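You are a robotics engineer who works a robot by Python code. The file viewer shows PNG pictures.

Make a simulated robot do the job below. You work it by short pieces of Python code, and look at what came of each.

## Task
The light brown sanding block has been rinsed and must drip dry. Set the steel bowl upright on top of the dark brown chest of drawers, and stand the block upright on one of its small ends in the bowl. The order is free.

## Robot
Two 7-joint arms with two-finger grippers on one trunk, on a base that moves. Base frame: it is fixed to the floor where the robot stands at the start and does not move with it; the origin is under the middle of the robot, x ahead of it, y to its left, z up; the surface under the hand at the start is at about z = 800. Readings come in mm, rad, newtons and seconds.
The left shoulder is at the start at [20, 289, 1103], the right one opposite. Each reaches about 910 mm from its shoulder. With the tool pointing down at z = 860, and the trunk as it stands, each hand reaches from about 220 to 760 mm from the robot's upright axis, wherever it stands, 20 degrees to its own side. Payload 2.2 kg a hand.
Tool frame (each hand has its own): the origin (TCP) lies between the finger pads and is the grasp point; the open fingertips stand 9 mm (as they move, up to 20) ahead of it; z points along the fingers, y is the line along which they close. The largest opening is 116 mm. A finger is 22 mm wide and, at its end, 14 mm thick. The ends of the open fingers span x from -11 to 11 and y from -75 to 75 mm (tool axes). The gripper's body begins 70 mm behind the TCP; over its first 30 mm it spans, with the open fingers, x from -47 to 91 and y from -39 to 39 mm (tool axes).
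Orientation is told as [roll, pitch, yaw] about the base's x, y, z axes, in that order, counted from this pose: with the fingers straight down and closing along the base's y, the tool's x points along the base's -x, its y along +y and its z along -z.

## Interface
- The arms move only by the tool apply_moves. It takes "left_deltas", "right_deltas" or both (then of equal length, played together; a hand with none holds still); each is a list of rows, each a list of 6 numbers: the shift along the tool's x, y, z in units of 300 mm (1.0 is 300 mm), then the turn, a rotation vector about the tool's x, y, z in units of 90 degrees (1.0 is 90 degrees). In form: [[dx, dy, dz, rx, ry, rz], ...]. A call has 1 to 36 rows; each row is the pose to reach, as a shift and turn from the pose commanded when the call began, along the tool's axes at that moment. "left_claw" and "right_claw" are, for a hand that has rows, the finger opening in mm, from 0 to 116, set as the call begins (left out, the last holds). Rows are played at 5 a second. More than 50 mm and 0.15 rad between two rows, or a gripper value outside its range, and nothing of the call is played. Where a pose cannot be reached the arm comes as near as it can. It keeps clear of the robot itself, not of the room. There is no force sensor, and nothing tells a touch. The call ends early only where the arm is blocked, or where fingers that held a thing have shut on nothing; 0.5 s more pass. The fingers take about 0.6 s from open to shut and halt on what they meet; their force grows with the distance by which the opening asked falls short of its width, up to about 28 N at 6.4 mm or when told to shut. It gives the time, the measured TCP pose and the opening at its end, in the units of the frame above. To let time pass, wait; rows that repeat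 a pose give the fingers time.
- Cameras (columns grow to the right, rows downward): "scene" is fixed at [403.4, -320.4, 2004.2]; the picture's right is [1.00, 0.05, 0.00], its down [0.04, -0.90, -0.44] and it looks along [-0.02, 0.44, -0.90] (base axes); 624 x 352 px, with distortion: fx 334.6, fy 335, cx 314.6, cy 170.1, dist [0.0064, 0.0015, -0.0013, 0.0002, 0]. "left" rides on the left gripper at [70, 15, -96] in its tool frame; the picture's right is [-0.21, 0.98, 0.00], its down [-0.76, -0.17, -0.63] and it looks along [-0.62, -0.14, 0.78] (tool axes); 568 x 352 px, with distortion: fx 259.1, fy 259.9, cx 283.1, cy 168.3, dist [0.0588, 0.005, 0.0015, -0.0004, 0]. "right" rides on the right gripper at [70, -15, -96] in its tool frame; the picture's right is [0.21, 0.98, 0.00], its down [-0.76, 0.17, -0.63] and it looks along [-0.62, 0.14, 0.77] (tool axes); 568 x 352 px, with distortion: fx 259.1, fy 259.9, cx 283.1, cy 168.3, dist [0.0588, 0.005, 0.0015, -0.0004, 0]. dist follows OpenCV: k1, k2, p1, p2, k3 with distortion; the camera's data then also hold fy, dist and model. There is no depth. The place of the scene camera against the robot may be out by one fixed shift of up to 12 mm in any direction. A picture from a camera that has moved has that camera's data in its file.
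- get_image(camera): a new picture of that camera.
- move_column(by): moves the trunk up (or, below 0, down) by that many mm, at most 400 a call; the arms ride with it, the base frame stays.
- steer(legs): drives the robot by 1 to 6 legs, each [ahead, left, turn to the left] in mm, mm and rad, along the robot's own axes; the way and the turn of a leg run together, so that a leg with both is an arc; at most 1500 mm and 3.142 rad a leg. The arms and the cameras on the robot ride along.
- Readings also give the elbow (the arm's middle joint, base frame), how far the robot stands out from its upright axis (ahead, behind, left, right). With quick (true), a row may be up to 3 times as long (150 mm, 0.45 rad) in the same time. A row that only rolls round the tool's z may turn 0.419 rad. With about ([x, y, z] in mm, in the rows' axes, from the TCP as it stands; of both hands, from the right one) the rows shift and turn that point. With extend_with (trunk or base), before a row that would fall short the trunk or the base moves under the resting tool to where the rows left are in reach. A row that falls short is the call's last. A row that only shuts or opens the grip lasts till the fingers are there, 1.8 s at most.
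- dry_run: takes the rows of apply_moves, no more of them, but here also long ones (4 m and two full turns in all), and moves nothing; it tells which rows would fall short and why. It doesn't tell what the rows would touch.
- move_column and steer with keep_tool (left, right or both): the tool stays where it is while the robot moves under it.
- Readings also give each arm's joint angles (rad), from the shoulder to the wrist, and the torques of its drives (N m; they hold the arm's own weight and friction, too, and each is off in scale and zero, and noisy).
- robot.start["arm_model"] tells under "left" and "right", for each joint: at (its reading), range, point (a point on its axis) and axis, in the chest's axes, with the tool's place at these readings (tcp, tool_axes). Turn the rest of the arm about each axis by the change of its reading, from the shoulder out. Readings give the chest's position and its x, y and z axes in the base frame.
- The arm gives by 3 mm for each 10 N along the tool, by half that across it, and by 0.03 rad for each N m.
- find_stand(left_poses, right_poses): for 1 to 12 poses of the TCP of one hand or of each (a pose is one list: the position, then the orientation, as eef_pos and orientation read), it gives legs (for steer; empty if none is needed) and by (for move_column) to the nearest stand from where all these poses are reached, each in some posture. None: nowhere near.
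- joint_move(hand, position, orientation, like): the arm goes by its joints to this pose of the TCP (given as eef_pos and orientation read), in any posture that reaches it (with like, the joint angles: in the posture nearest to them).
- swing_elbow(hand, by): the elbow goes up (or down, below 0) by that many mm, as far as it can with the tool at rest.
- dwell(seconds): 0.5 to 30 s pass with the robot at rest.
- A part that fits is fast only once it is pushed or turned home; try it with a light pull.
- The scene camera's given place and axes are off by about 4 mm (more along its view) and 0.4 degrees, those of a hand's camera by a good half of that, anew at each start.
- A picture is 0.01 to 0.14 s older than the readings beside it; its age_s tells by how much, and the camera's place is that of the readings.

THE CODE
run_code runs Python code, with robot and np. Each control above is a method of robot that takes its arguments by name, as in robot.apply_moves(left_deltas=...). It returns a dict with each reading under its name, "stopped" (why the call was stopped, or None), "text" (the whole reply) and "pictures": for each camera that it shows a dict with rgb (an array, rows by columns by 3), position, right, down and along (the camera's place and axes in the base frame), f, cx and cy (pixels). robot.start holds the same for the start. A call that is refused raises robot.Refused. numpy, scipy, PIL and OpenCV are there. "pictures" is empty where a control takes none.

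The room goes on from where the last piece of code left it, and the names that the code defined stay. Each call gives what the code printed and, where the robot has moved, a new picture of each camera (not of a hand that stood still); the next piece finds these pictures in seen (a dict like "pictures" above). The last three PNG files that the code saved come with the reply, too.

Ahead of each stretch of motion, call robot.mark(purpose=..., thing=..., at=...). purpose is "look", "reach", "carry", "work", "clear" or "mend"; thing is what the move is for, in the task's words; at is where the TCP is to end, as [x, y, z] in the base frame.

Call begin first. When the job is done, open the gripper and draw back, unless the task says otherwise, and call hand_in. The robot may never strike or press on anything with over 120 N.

Request:
begin()

```text
The code runs in /workdir/runs/start0.
t: 0.0
left_eef_pos: [386.0, 494.3, 1242.4]
left_orientation: [-0.002, 0.002, 0.0]
left_gripper_width: 114.3
left_joint angles: [2.967, -0.033, -0.63, 1.555, 0.129, -1.463, -0.634]
left_joint torques: [11.51, -4.83, -1.2, -8.0, -0.04, 0.01, -0.06]
left_elbow: [110.6, 294.8, 1457.6]
right_eef_pos: [398.6, 51.9, 1205.8]
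right_orientation: [0.0, 0.001, 0.0]
right_gripper_width: 114.4
right_joint angles: [2.787, -0.195, 0.801, 1.311, -0.124, -1.443, 0.827]
right_joint torques: [14.44, 9.4, 1.55, -7.98, 0.15, -0.27, 0.07]
right_elbow: [162.6, -200.1, 1426.2]
trunk travel left (down, up): [-247.0, 243.0]
robot x, y, heading: [-2.5, -1.8, -0.004]
stands out: [453.0, 274.0, 570.0, 353.0]
chest position: [2.9, 2.0, 1102.1]
chest axes: [[1.0, 0.0, -0.0029], [0.0, 1.0, -0.0024], [0.0029, 0.0024, 1.0]]
at 0 s; pictures: scene, right, left
```

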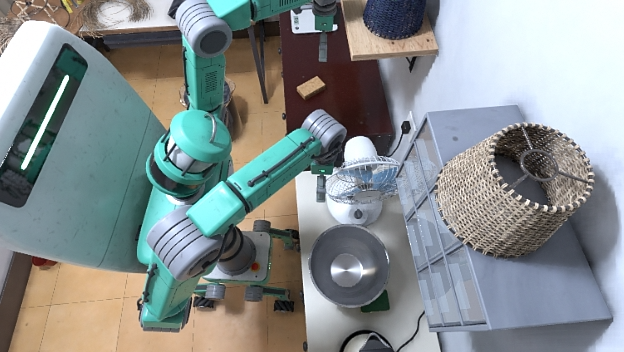

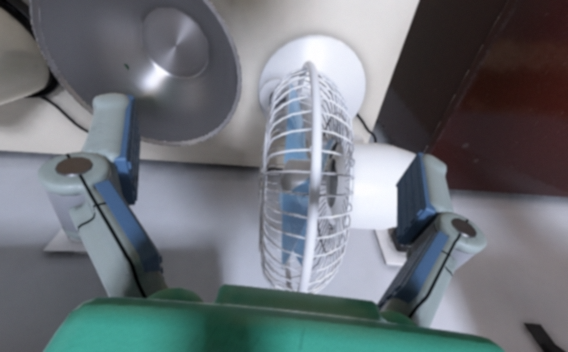

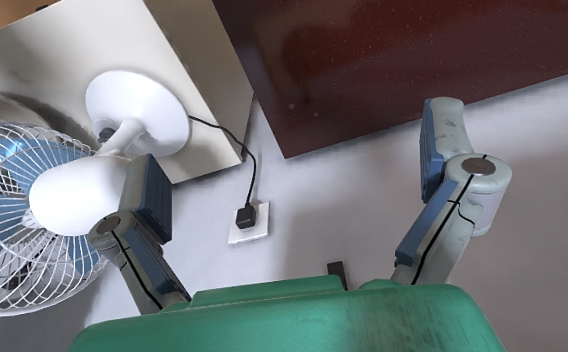

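```python
import numpy as np, cv2
from PIL import Image
S=robot.start
print(S.keys())
for k,v in S['pictures'].items():
    print(k,{a:(b if a!='rgb' else b.shape) for a,b in v.items()})
print(S['arm_model'])
im=S['pictures']['scene']['rgb']
Image.fromarray(im).resize((1872,1056),Image.LANCZOS).save('scene.png')
Image.fromarray(im[0:180,250:450]).resize((1200,1080),Image.BICUBIC).save('s1.png')
Image.fromarray(im[170:352,270:470]).resize((1200,1092),Image.BICUBIC).save('s2.png')
```

```text
dict_keys(['stopped', 'text', 't', 'left_eef_pos', 'left_orientation', 'left_gripper_width', 'left_joint angles', 'left_joint torques', 'left_elbow', 'right_eef_pos', 'right_orientation', 'right_gripper_width', 'right_joint angles', 'right_joint torques', 'right_elbow', 'trunk travel left (down, up)', 'robot x, y, heading', 'stands out', 'chest position', 'chest axes', 'pictures', 'arm_model'])
scene {'position': array([ 403.4, -320.4, 2004.2]), 'right': array([0.999 , 0.0453, 0.    ]), 'down': array([ 0.0407, -0.8984, -0.4373]), 'along': array([-0.0198,  0.4368, -0.8993]), 'f': 334.6, 'cx': 314.6, 'cy': 170.1, 'fy': 335.0, 'dist': array([ 0.0064,  0.0015, -0.0013,  0.0002,  0.    ]), 'model': 'radial', 'age_s': 0.032, 'rgb': (352, 624, 3)}
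right {'position': array([ 326.4,   37.6, 1301.5]), 'right': array([-0.214 ,  0.9768, -0.0013]), 'down': array([0.756 , 0.1665, 0.633 ]), 'along': array([ 0.6186,  0.1345, -0.7741]), 'f': 259.1, 'cx': 283.1, 'cy': 168.3, 'fy': 259.9, 'dist': array([ 0.0588,  0.005 ,  0.0015, -0.0004,  0.    ]), 'model': 'radial', 'age_s': 0.032, 'rgb': (352, 568, 3)}
left {'position': array([ 316.1,  509.8, 1339.2]), 'right': array([ 0.2151,  0.9766, -0.0025]), 'down': array([ 0.7571, -0.1651,  0.6321]), 'along': array([ 0.6169, -0.138 , -0.7748]), 'f': 259.1, 'cx': 283.1, 'cy': 168.3, 'fy': 259.9, 'dist': array([ 0.0588,  0.005 ,  0.0015, -0.0004,  0.    ]), 'model': 'radial', 'age_s': 0.048, 'rgb': (352, 568, 3)}
{'left': {'at': [2.96758, -0.03334, -0.63024, 1.55509, 0.12985, -1.46293, -0.63303], 'range': [[-1.15192, 2.96706], [-0.40143, 2.56563], [-2.56563, 2.56563], [0.03491, 2.51327], [-2.86234, 2.86234], [-2.00713, 2.00713], [-3.00197, 3.00197]], 'point': [[16.8, 213.0, 1.6], [16.8, 285.9, 1.8], [35.4, 282.0, 109.3], [103.7, 291.3, 356.6], [194.9, 353.2, 376.5], [378.2, 487.7, 353.4], [378.4, 487.9, 298.4]], 'axis': [[0.0, -1.0, -0.0024], [-0.9854, -0.0004, 0.1703], [-0.1702, 0.0358, -0.9848], [-0.5761, 0.8071, 0.1289], [-0.802, -0.5886, 0.1013], [0.5917, -0.8062, -0.0001], [-0.0052, -0.0039, 1.0]], 'slides': [False, False, False, False, False, False, False], 'tcp': [379.2, 488.5, 145.8], 'tool_axes': [[-1.0, 0.0, -0.0052], [0.0, 1.0, 0.0039], [0.0052, 0.0039, -1.0]]}, 'right': {'at': [2.78659, -0.196, 0.80076, 1.31144, -0.12444, -1.44286, 0.82781], 'range': [[-1.15192, 2.96706], [-0.40143, 2.56563], [-2.56563, 2.56563], [0.03491, 2.51327], [-2.86234, 2.86234], [-2.00713, 2.00713], [-3.00197, 3.00197]], 'point': [[16.8, -218.3, 0.6], [16.8, -291.2, 0.4], [53.7, -270.2, 101.0], [158.9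, -199.1, 324.1], [236.5, -120.4, 341.9], [390.0, 46.6, 314.3], [390.3, 46.8, 259.3]], 'axis': [[0.0, -1.0, -0.0024], [0.9387, 0.0008, -0.3449], [0.3382, 0.1925, 0.9212], [-0.7205, 0.6826, 0.1219], [0.6718, 0.7308, -0.121], [0.7363, -0.6767, 0.0012], [0.0054, 0.004, -1.0]], 'slides': [False, False, False, False, False, False, False], 'tcp': [391.1, 47.4, 106.7], 'tool_axes': [[-1.0, 0.0002, -0.0054], [0.0002, 1.0, 0.004], [0.0054, 0.004, -1.0]]}}
at 0 s; pictures: scene.png, s1.png, s2.png
```

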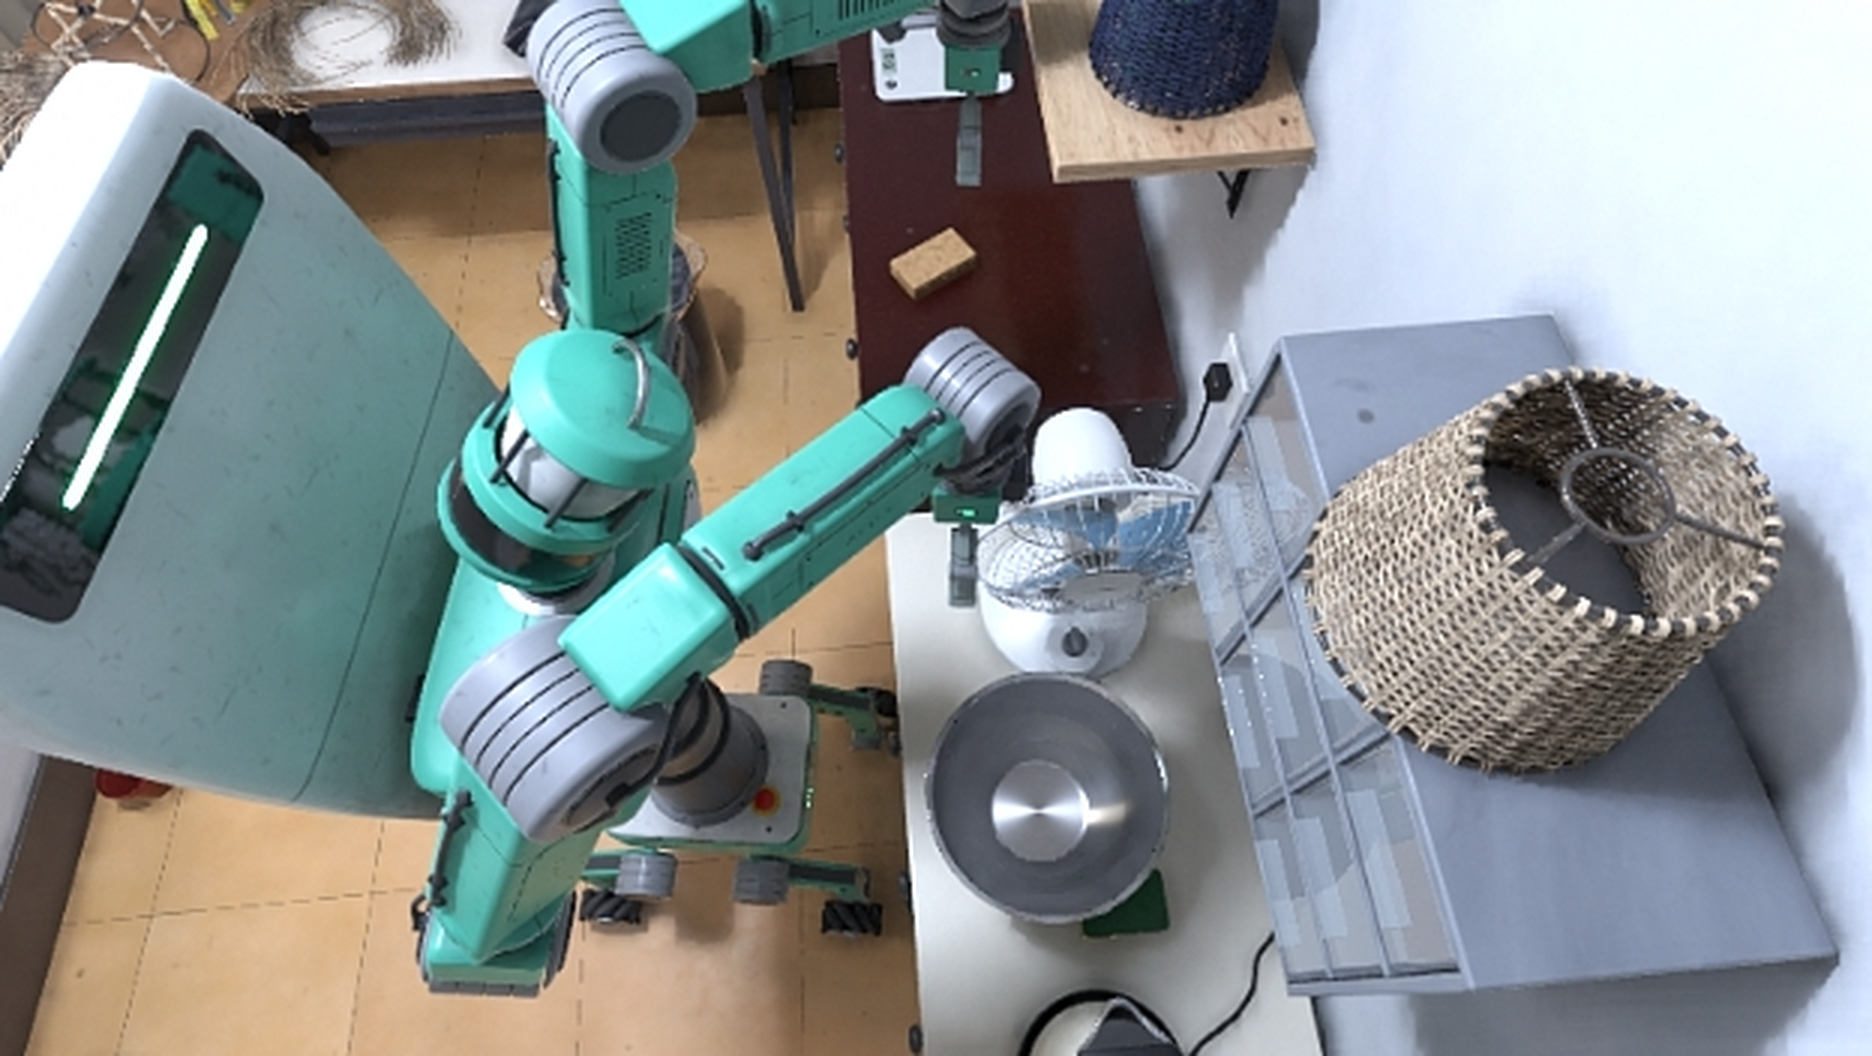

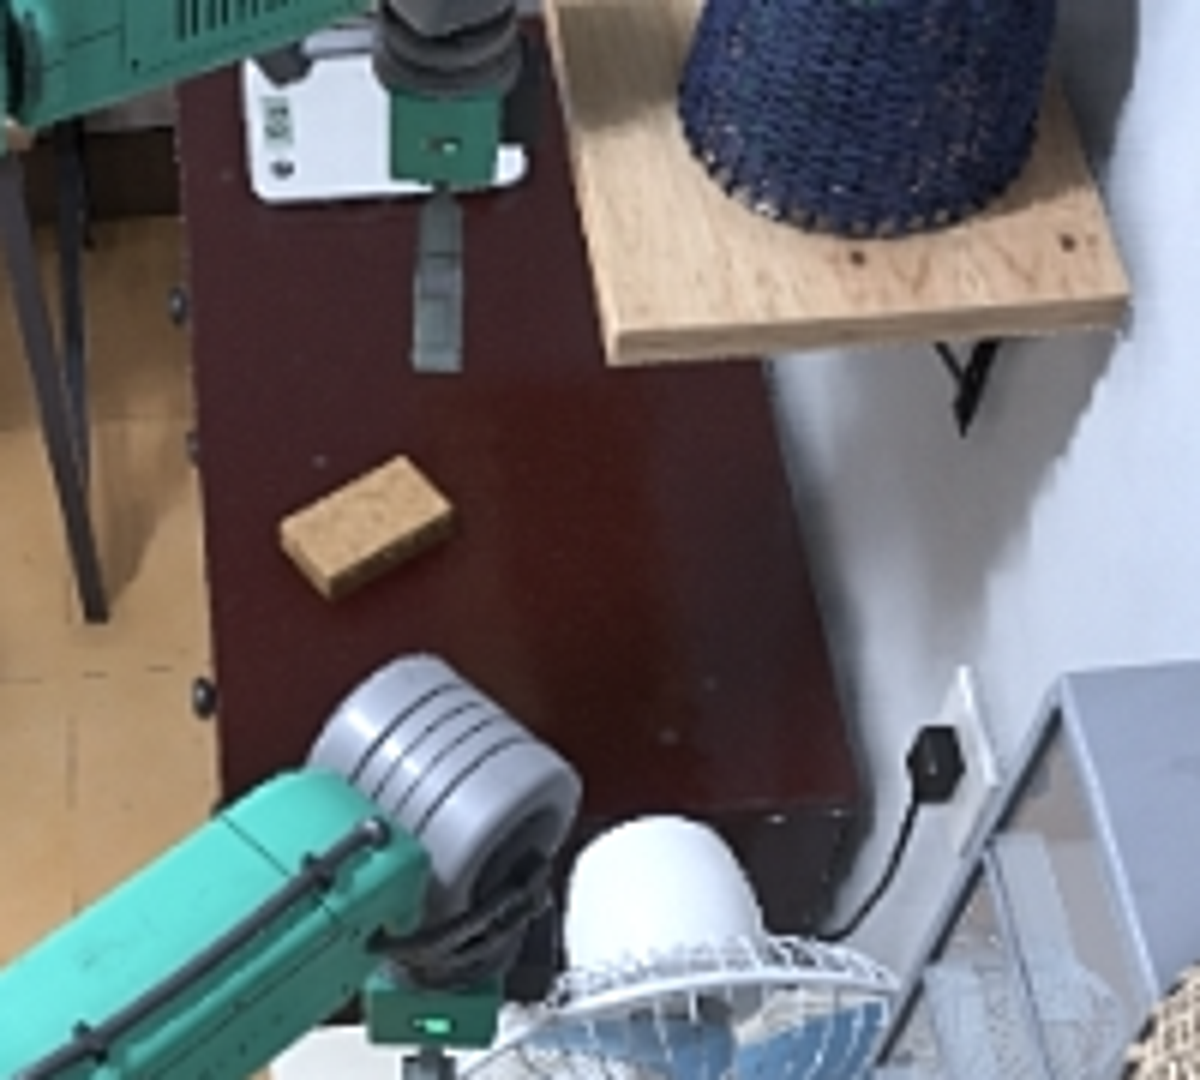

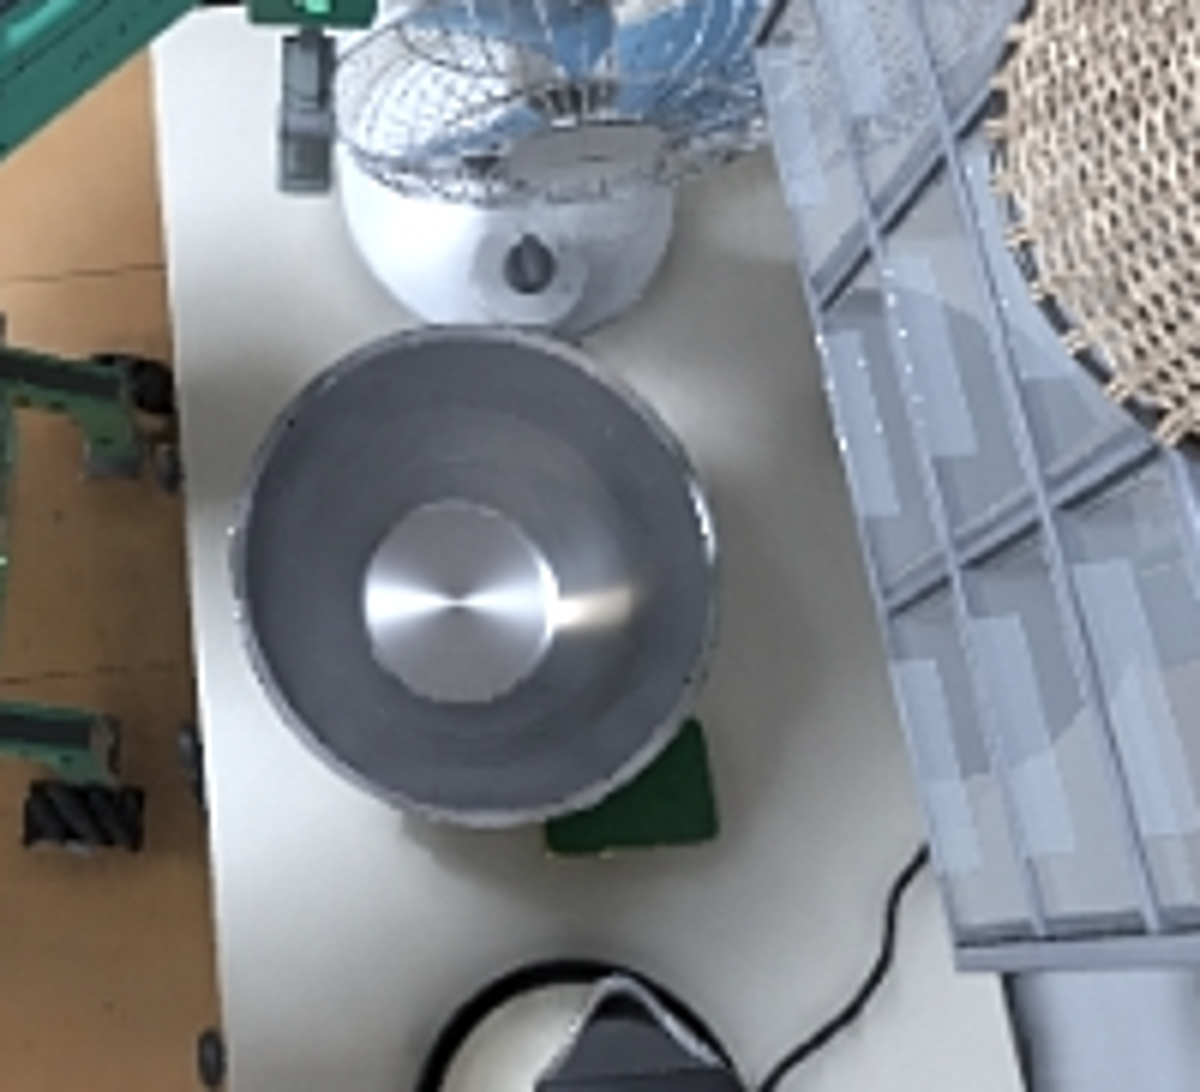

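```python
def K(c): return np.array([[c['f'],0,c['cx']],[0,c['fy'],c['cy']],[0,0,1.]])
def Rm(c): return np.array([c['right'],c['down'],c['along']]).T
def ray(c,u,v):
    p=cv2.undistortPoints(np.array([[[u,v]]],float),K(c),np.array(c['dist'],float))[0,0]
    d=Rm(c)@np.array([p[0],p[1],1]);return d/np.linalg.norm(d)
def onz(c,u,v,z):
    d=ray(c,u,v);o=np.array(c['position']);return o+d*(z-o[2])/d[2]
def proj(c,P):
    P=np.atleast_2d(np.array(P,float))
    q=(P-np.array(c['position']))@Rm(c)
    return cv2.projectPoints(q,np.zeros(3),np.zeros(3),K(c),np.array(c['dist'],float))[0][:,0]
def tri(*obs):
    A=np.zeros((3,3));b=np.zeros(3)
    for c,u,v in obs:
        d=ray(c,u,v);M=np.eye(3)-np.outer(d,d);A+=M;b+=M@np.array(c['position'])
    P=np.linalg.solve(A,b)
    return P,[np.round(proj(c,P)[0]-[u,v],1) for c,u,v in obs]
def crop(c,x0,y0,x1,y1,s,name,gamma=1.0,pts=None,grid=10):
    im=c['rgb'][y0:y1,x0:x1]
    im=(255*(im/255.)**gamma).astype(np.uint8)
    im=cv2.resize(im,None,fx=s,fy=s,interpolation=cv2.INTER_CUBIC)
    im=np.ascontiguousarray(im)
    if grid:
        for x in range((x0//grid+1)*grid,x1,grid):
            X=int((x-x0+.5)*s);cv2.line(im,(X,0),(X,8),(255,255,0),1);cv2.putText(im,str(x),(X-12,20),0,.38,(255,255,0),1)
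        for y in range((y0//grid+1)*grid,y1,grid):
            Y=int((y-y0+.5)*s);cv2.line(im,(0,Y),(8,Y),(255,255,0),1);cv2.putText(im,str(y),(10,Y+4),0,.38,(255,255,0),1)
    if pts is not None:
        for u,v in pts:
            if abs(u)<5000 and abs(v)<5000: cv2.circle(im,(int((u-x0+.5)*s),int((v-y0+.5)*s)),2,(255,0,0),-1)
    Image.fromarray(im).save(name)
np.set_printoptions(precision=3,suppress=True)
P0=S['pictures']
def avg(cam,n=6):
    L=[]
    for i in range(n):
        r=robot.get_image(camera=cam); c=r['pictures'][cam]; L.append(c['rgb'].astype(float))
    c=dict(c); c['rgb']=np.mean(L,0).round().astype(np.uint8); return c
sc=avg('scene');rc=avg('right');lc=avg('left')
crop(rc,0,0,568,352,3,'r.png',0.7,grid=20)
crop(lc,0,0,568,352,3,'l.png',0.7,grid=20)
crop(sc,270,0,450,200,6,'s.png',0.6)
```

```text
at 0 s; pictures: r.png, l.png, s.png
```

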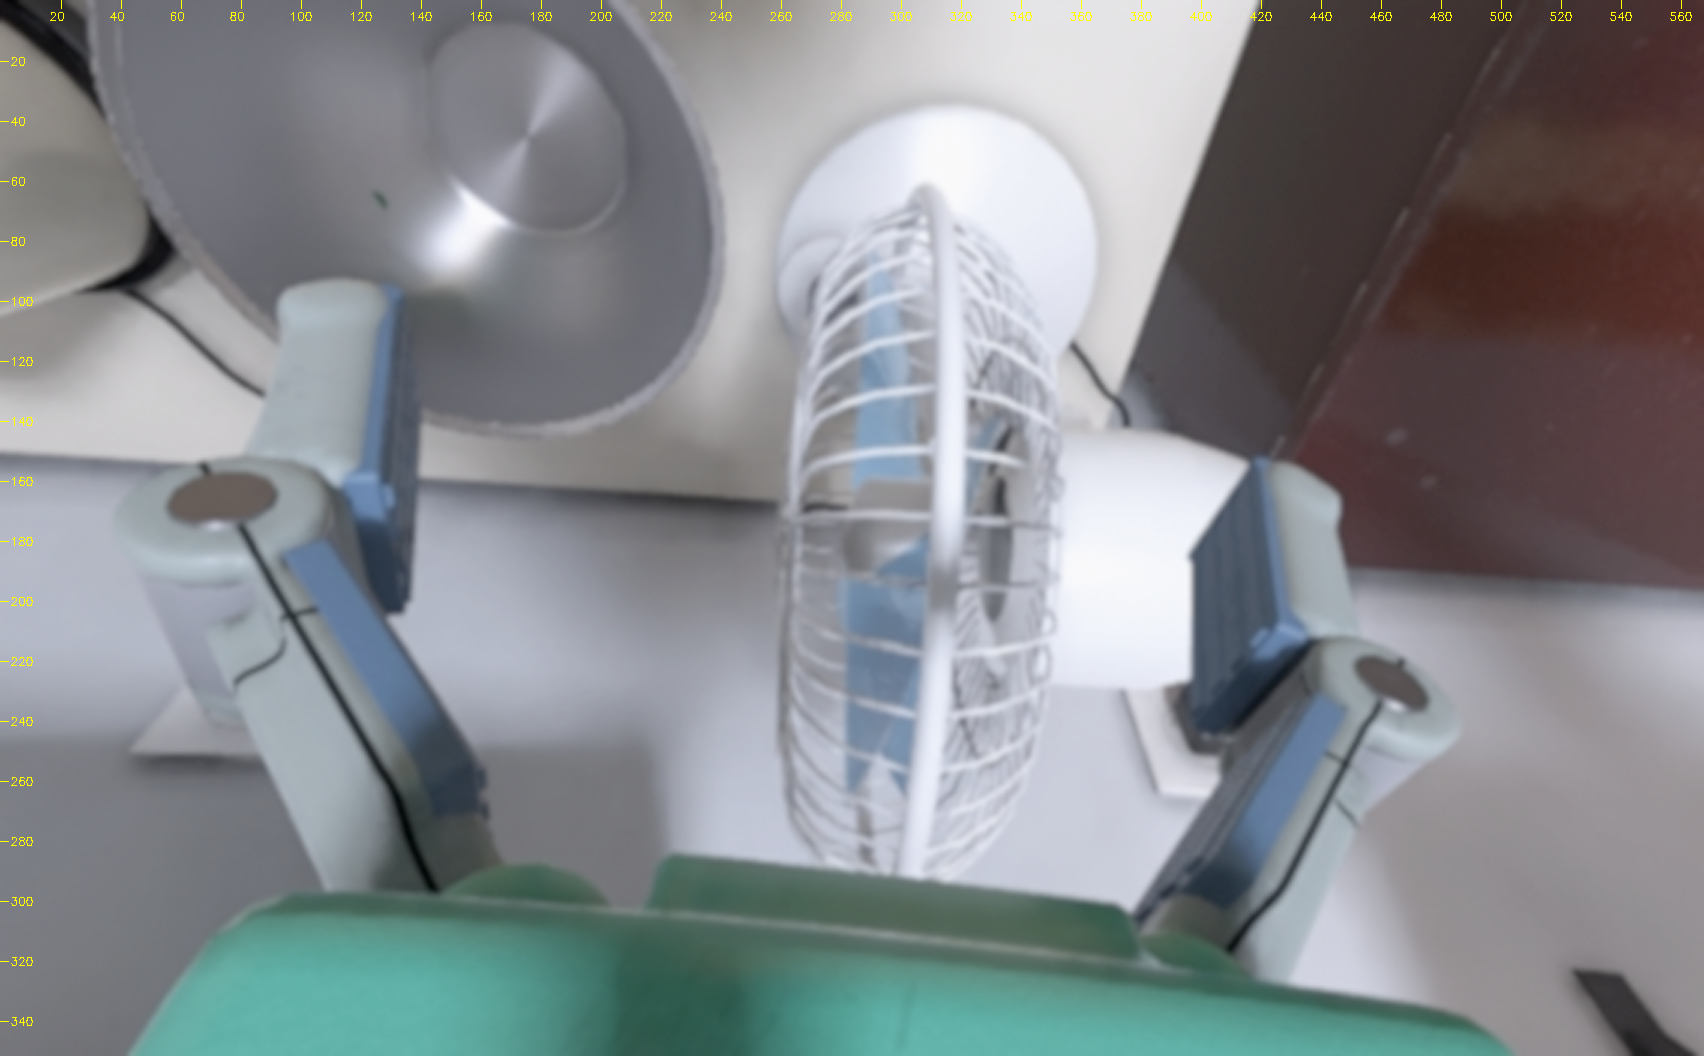

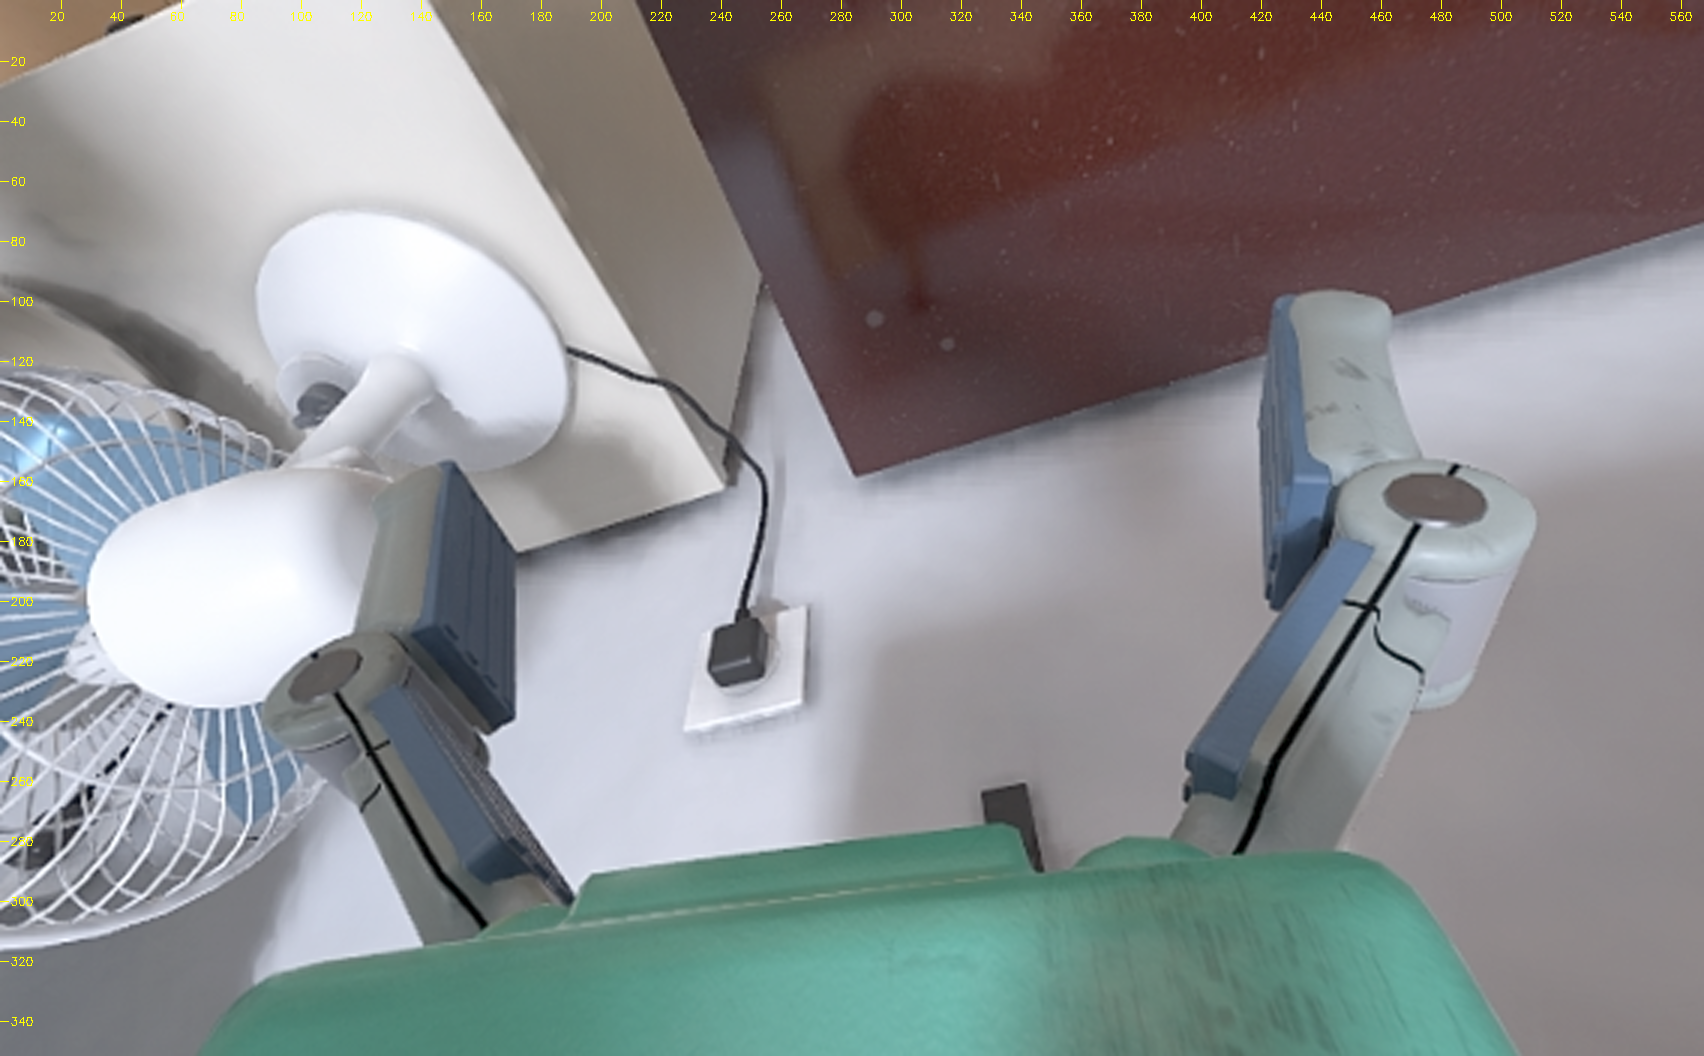

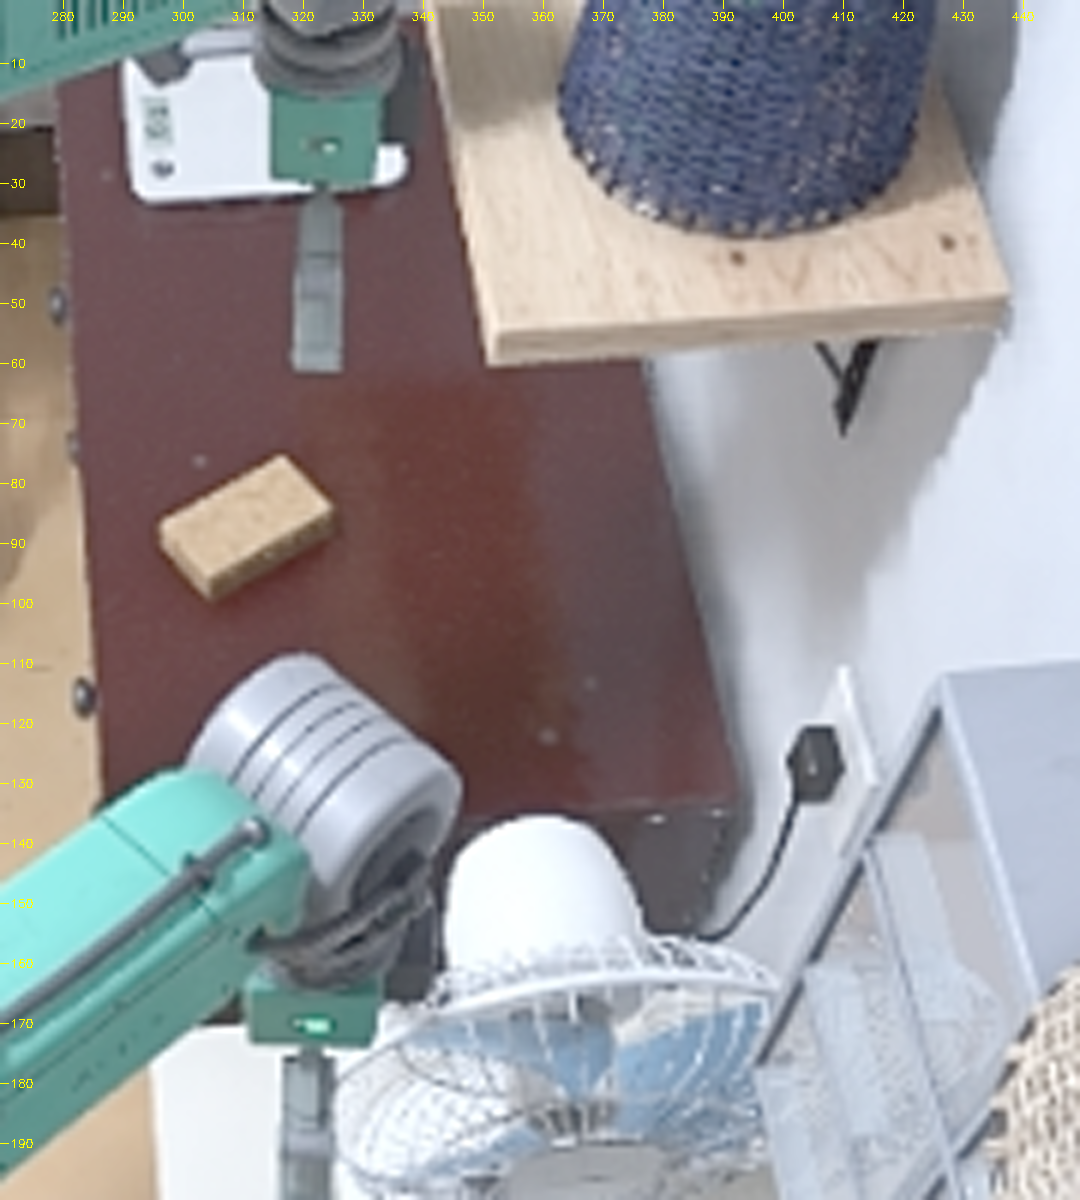

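```python
f3=lambda x,y:((x+.5)/3-.5,(y+.5)/3-.5)
fs=lambda x,y:((x+.5)/6-.5+270,(y+.5)/6-.5)
print('spot1',tri((lc,*f3(875,319)),(rc,*f3(1396,436))),tri((lc,*f3(875,319)),(rc,*f3(1396,436)),(sc,*fs(548,736))))
print('spot2',tri((lc,*f3(947,344)),(rc,*f3(1429,481))),tri((lc,*f3(947,344)),(rc,*f3(1429,481)),(sc,*fs(590,683))))
print('corner',tri((lc,*f3(856,477)),(sc,*fs(738,795))))
print('bowl bottom',tri((rc,*f3(529,137)),(sc,270+(457+.5)/6-.5,170+(602+.5)/6-.5)))
print('bracket',tri((lc,*f3(1003,789)),(rc,*f3(1596,972))),tri((lc,*f3(1003,789)),(sc,*fs(845,432))))
crop(sc,290,200,420,330,8,'s.png',0.8)
crop(rc,20,0,260,160,6,'r.png',0.8)
```

```text
spot1 (array([552.444, 473.578, 841.884]), [array([-0.1, -0.6]), array([-0.2,  0.6])]) (array([556.013, 474.686, 838.952]), [array([0.7, 0.2]), array([-1.7,  1.3]), array([-1.,  0.])])
spot2 (array([581.424, 519.329, 843.006]), [array([-0.1, -0.5]), array([-0.2,  0.5])]) (array([585.85 , 520.903, 839.035]), [array([0.7, 0.3]), array([-2. ,  1.1]), array([-1. , -0.1])])
corner (array([687.967, 432.037, 838.333]), [array([0.3, 0.4]), array([-0.2,  0.2])])
bowl bottom (array([ 498.81 , -119.865,  797.277]), [array([1.4, 3.2]), array([-1.3,  0.7])])
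bracket (array([ 687.239,  506.828, 1120.835]), [array([-0. ,  0.3]), array([-0.1, -0.2])]) (array([ 697.647,  505.866, 1112.936]), [array([-0.7, -0.7]), array([ 0.3, -0.4])])
at 0 s; pictures: s.png, r.png
```

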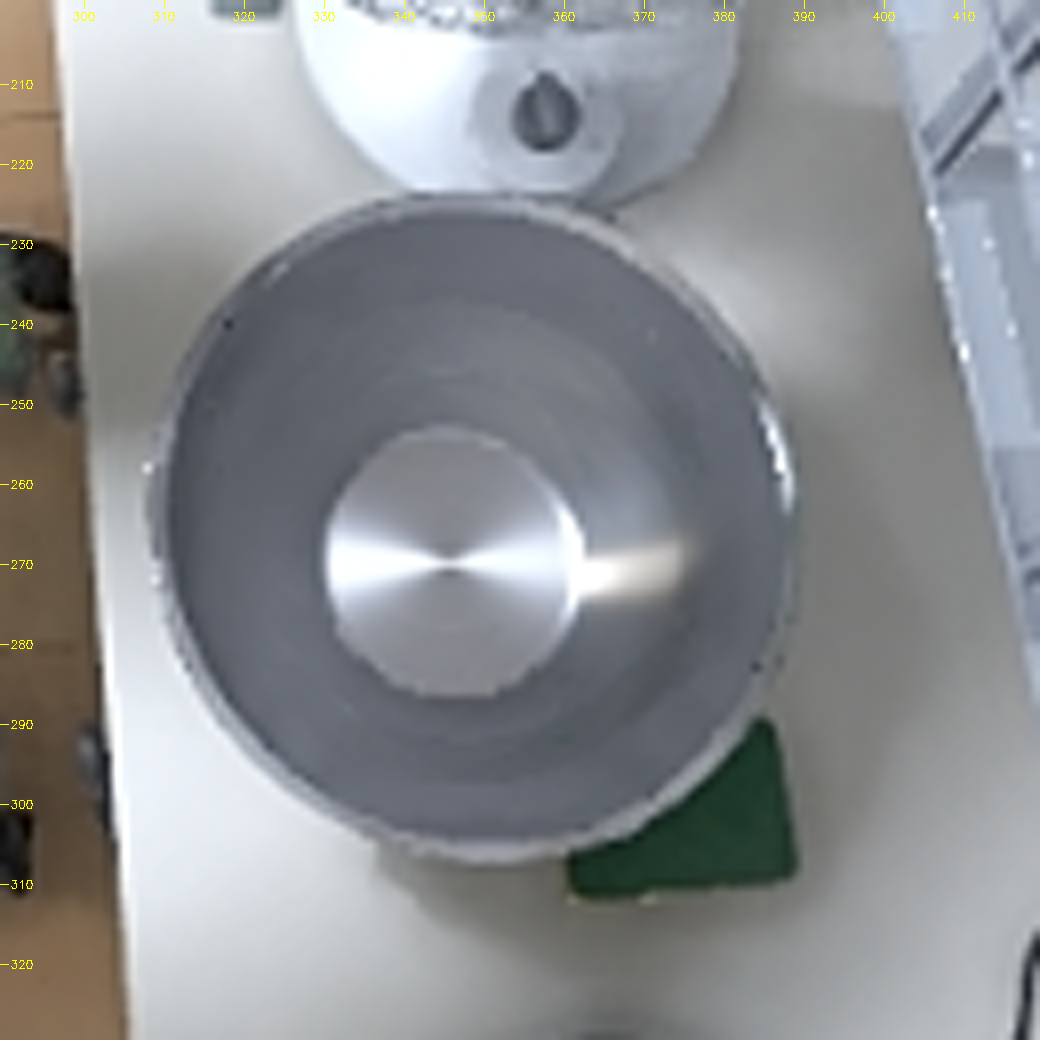

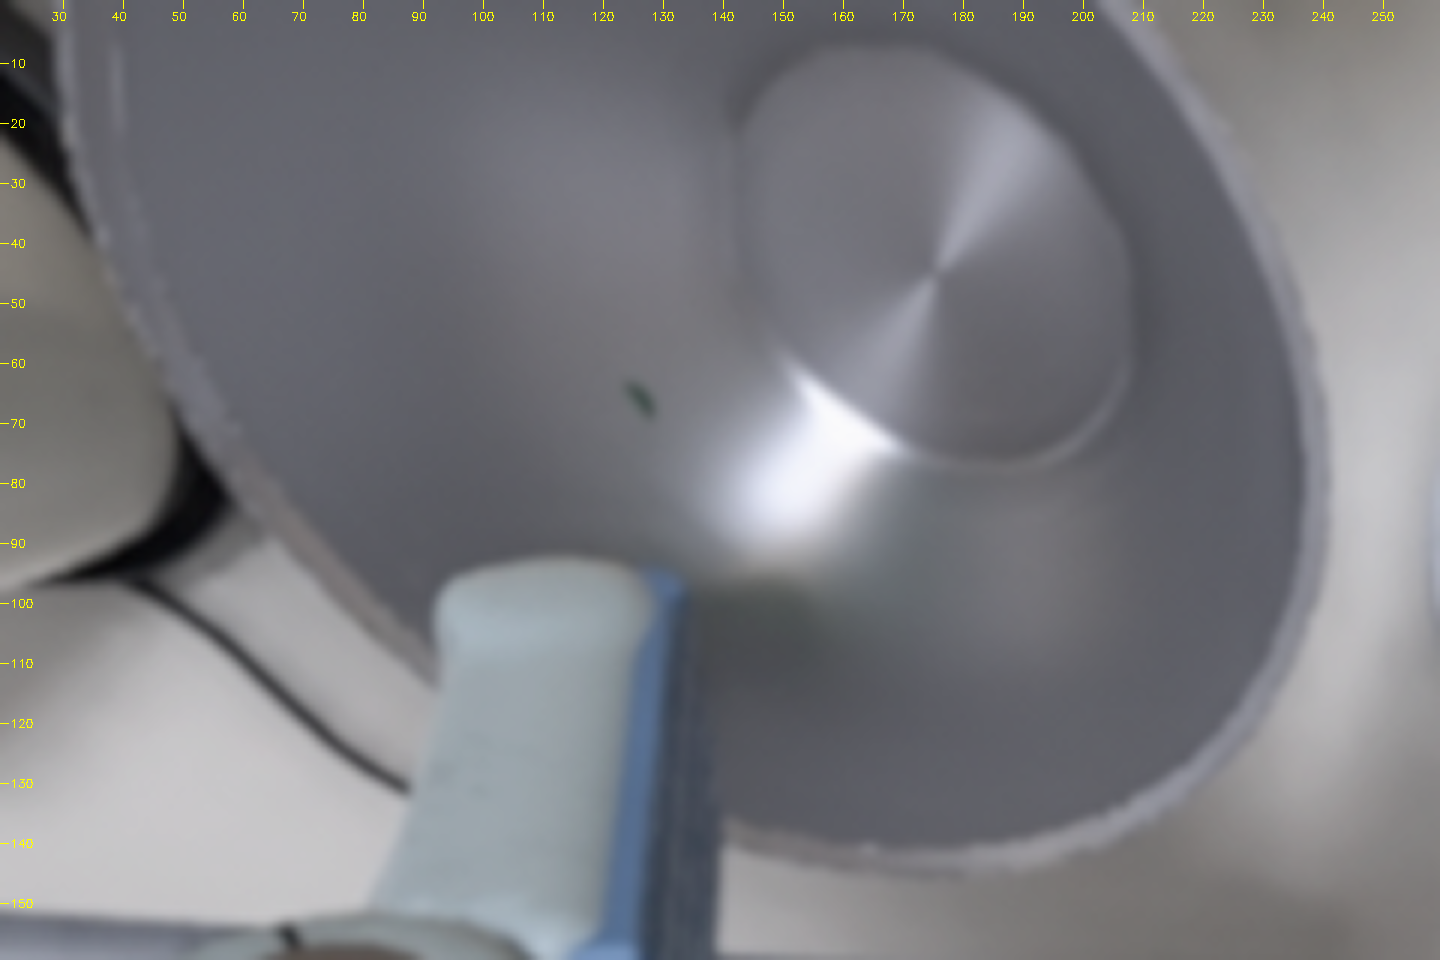

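```python
from scipy.optimize import least_squares
def cv(x0,y0,s): return lambda x,y:((x+.5)/s-.5+x0,(y+.5)/s-.5+y0)
a=cv(290,200,8);b=cv(20,0,6)
rs=[a(*p) for p in [(470,191),(330,213),(220,295),(160,420),(146,510),(165,630),(250,775),(370,845),(490,864),(600,842),(700,779),(775,680),(798,520),(770,395),(700,285),(610,220)]]
rr=[b(*p) for p in [(53,20),(70,170),(115,310),(175,425),(260,530),(350,622),(430,688),(740,848),(850,872),(950,878),(1080,858),(1200,792),(1290,660),(1330,500),(1310,330),(1240,160),(1180,60)]]
bs=[a(*p) for p in [(450,426),(365,463),(326,560),(360,660),(450,697),(540,665),(585,560),(545,465)]]
br=[b(*p) for p in [(880,42),(760,100),(733,200),(780,350),(900,455),(1000,473),(1100,430),(1136,300),(1085,170),(990,80)]]
def fitc(obs,x0):
    def f(p): return np.array([np.linalg.norm(onz(c,u,v,p[2])[:2]-p[:2])-p[3] for c,L in obs for u,v in L])
    r=least_squares(f,x0);return r.x,np.round(r.fun,1)
print(fitc([(sc,rs),(rc,rr)],[498,-120,900,130]))
print(fitc([(sc,bs),(rc,br)],[498,-120,800,50]))
for z in (890,900,910,920,930):
  for c,L in((sc,rs),(rc,rr)):
    r=least_squares(lambda p:[np.linalg.norm(onz(c,u,v,z)[:2]-p[:2])-p[2] for u,v in L],[498,-120,130]);print(z,r.x,r.cost)
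for c,L in((sc,bs),(rc,br)):
    r=least_squares(lambda p:[np.linalg.norm(onz(c,u,v,802)[:2]-p[:2])-p[2] for u,v in L],[498,-120,130]);print(r.x,r.cost)
blk=[fs(*p) for p in[(158,524),(284,454),(334,507),(207,577)]]
for z in(865,870):
    Q=np.array([onz(sc,*p,z) for p in blk]);print(Q,Q.mean(0),[np.linalg.norm(Q[i]-Q[i-1]) for i in range(4)])
print('blk bottom',onz(sc,*fs(209,601),840),onz(sc,*fs(335,530),840))
for n,p in dict(chestfl=(60,100),chestf=(103,790),chestbk=(738,795),chestbk2=(645,360),scale1=(140,203),scale2=(405,188)).items(): print(n,onz(sc,*fs(*p),840))
print('table',onz(sc,*a(55,0),800),onz(sc,*a(130,1030),800),onz(sc,*fs(150,1030),800))
print('pad',[onz(sc,*a(*p),825) for p in[(570,898),(797,880),(775,717)]])
for z in (1200,1250,1280,1300): print('shelf',z,onz(sc,*fs(497,328),z),onz(sc,*fs(1008,293),z),onz(sc,*fs(430,0),z))
for z in (1250,1300,1350,1400,1500,1550): print('cab',z,onz(sc,1290/3,993/3,z),onz(sc,1190/3,530/3,z),onz(sc,1283/3,338/3,z),onz(sc,1550/3,316/3,z),onz(sc,1472/3,988/3,z),onz(sc,1838/3,955/3,z))
```

```text
(array([ 498.094, -119.738,  924.5  ,  129.734]), array([ 2. ,  2.1, -0.1, -4.4, -4.6, -4.3, -1. , -1.8, -1.6, -0.8,  0.5,
        3.1,  2.3,  4.2,  6.7,  6.4,  4.4,  3.8,  3.8,  3.7,  1.1, -0.6,
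       -2.1, -5.6, -5.8, -5.4, -4.1, -3.4, -3.9, -0.9,  1. ,  2. ,  3.2]))
(array([ 499.553, -118.829,  797.772,   57.613]), array([ 3.3, -3. , -7.4, -3.9, -3. ,  0.8,  5.7,  7.1,  5.7,  4.4,  1.9,
       -0.2, -2.8, -5.5, -4.9, -2.5,  0.8,  3.6]))
890 [ 504.905 -110.695  134.504] 15.681321366251204
890 [ 507.585 -136.87   142.524] 6.715018403380125
900 [ 503.994 -112.577  133.297] 15.401103253711124
900 [ 503.182 -132.63   139.061] 6.392616146163742
910 [ 503.083 -114.459  132.09 ] 15.123411449434055
910 [ 498.779 -128.39   135.597] 6.078145063787147
920 [ 502.172 -116.341  130.883] 14.848245953419855
920 [ 494.376 -124.15   132.134] 5.771605156249475
930 [ 501.261 -118.223  129.675] 14.575606765669033
930 [ 489.973 -119.911  128.67 ] 5.47299642355148
[ 505.176 -116.708   57.277] 5.353568753290444
[ 493.699 -120.055   56.861] 1.8876887057368752
[[280.056 626.04  865.   ]
 [367.547 694.525 865.   ]
 [405.59  647.17  865.   ]
 [317.922 580.517 865.   ]] [342.779 637.063 865.   ] [np.float64(59.2138247715454), np.float64(111.10738080969332), np.float64(60.74384061458832), np.float64(110.12869261603183)]
[[280.597 621.886 870.   ]
 [367.704 690.071 870.   ]
 [405.58  642.924 870.   ]
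 [318.297 576.563 870.   ]] [343.045 632.861 870.   ] [np.float64(58.9539326333277), np.float64(110.61972552172935), np.float64(60.47723316807067), np.float64(109.64533283453576)]
blk bottom [318.741 578.991 840.   ] [407.042 647.151 840.   ]
chestfl [ 165.691 1083.931  840.   ]
chestf [255.733 416.508 840.   ]
chestbk [688.664 431.945 840.   ]
chestbk2 [639.175 821.479 840.   ]
scale1 [240.405 969.811 840.   ]
scale2 [452.485 996.053 840.   ]
table [312.924 135.845 800.   ] [ 374.168 -308.239  800.   ] [297.225 255.766 800.   ]
pad [array([ 550.556, -252.014,  825.   ]), array([ 642.953, -241.003,  825.   ]), array([ 637.108, -178.366,  825.   ])]
shelf 1200 [ 488.11   487.516 1200.   ] [ 763.193  524.401 1200.   ] [ 449.486  743.007 1200.   ]
shelf 1250 [ 482.843  437.285 1250.   ] [ 740.824  471.877 1250.   ] [ 446.62   676.891 1250.   ]
shelf 1280 [ 479.683  407.147 1280.   ] [ 727.402  440.362 1280.   ] [ 444.901  637.222 1280.   ]
shelf 1300 [ 477.577  387.054 1300.   ] [ 718.454  419.353 1300.   ] [ 443.755  610.775 1300.   ]
cab 1250 [ 637.131 -306.084 1250.   ] [ 591.059   36.996 1250.   ] [ 687.212  233.645 1250.   ] [ 933.915  268.574 1250.   ] [ 760.264 -297.202 1250.   ] [1012.394 -264.51  1250.   ]
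cab 1300 [ 621.636 -307.033 1300.   ] [ 578.619   13.302 1300.   ] [ 668.397  196.914 1300.   ] [ 898.744  229.528 1300.   ] [ 736.606 -298.74  1300.   ] [ 972.02  -268.215 1300.   ]
cab 1350 [ 606.141 -307.982 1350.   ] [ 566.178  -10.391 1350.   ] [ 649.581  160.184 1350.   ] [ 863.573  190.481 1350.   ] [ 712.947 -300.278 1350.   ] [ 931.647 -271.92  1350.   ]
cab 1400 [ 590.645 -308.931 1400.   ] [ 553.737  -34.085 1400.   ] [ 630.766  123.453 1400.   ] [ 828.403  151.435 1400.   ] [ 689.289 -301.816 1400.   ] [ 891.273 -275.625 1400.   ]
cab 1500 [ 559.655 -310.829 1500.   ] [ 528.855  -81.472 1500.   ] [ 593.135   49.992 1500.   ] [ 758.061   73.343 1500.   ] [ 641.972 -304.892 1500.   ] [ 810.526 -283.036 1500.   ]
cab 1550 [ 544.159 -311.779 1550.   ] [ 516.414 -105.166 1550.   ] [ 574.32    13.261 1550.   ] [ 722.89    34.296 1550.   ] [ 618.313 -306.43  1550.   ] [ 770.153 -286.741 1550.   ]
at 0 s; pictures: none, as the robot has not moved
```

```python
crop(sc,305,125,415,235,9,'s.png',1.3)
crop(lc,0,60,200,330,5,'l.png',1.0)
fb=[f3(*p) for p in[(950,103),(850,140),(785,230),(780,300),(1050,145),(1097,250),(1075,335)]]
fl=[f3(*p) for p in[(350,210),(275,245),(255,300),(450,232),(530,295),(570,380),(540,450),(490,471)]]
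print(fitc([(rc,fb),(lc,fl)],[500,130,810,100]))
for z in (820,825,830,835): 
    p=onz(rc,126,66,z);print(z,p,np.linalg.norm(p[:2]-[494,-120]))
```

```text
(array([525.424, 137.063, 814.924, 105.051]), array([ 4.8,  1.5, -1.3, -3.1,  1.6, -1. , -2. , -0.7, -2.1, -0.3, -0.4,
       -1.6,  0.3,  1.5,  2.7]))
820 [ 542.083 -201.47   820.   ] 94.60078753907202
825 [ 539.843 -198.987  825.   ] 91.32688307723083
830 [ 537.603 -196.505  830.   ] 88.05821240067189
835 [ 535.364 -194.022  835.   ] 84.79538076340948
at 0 s; pictures: s.png, l.png
```

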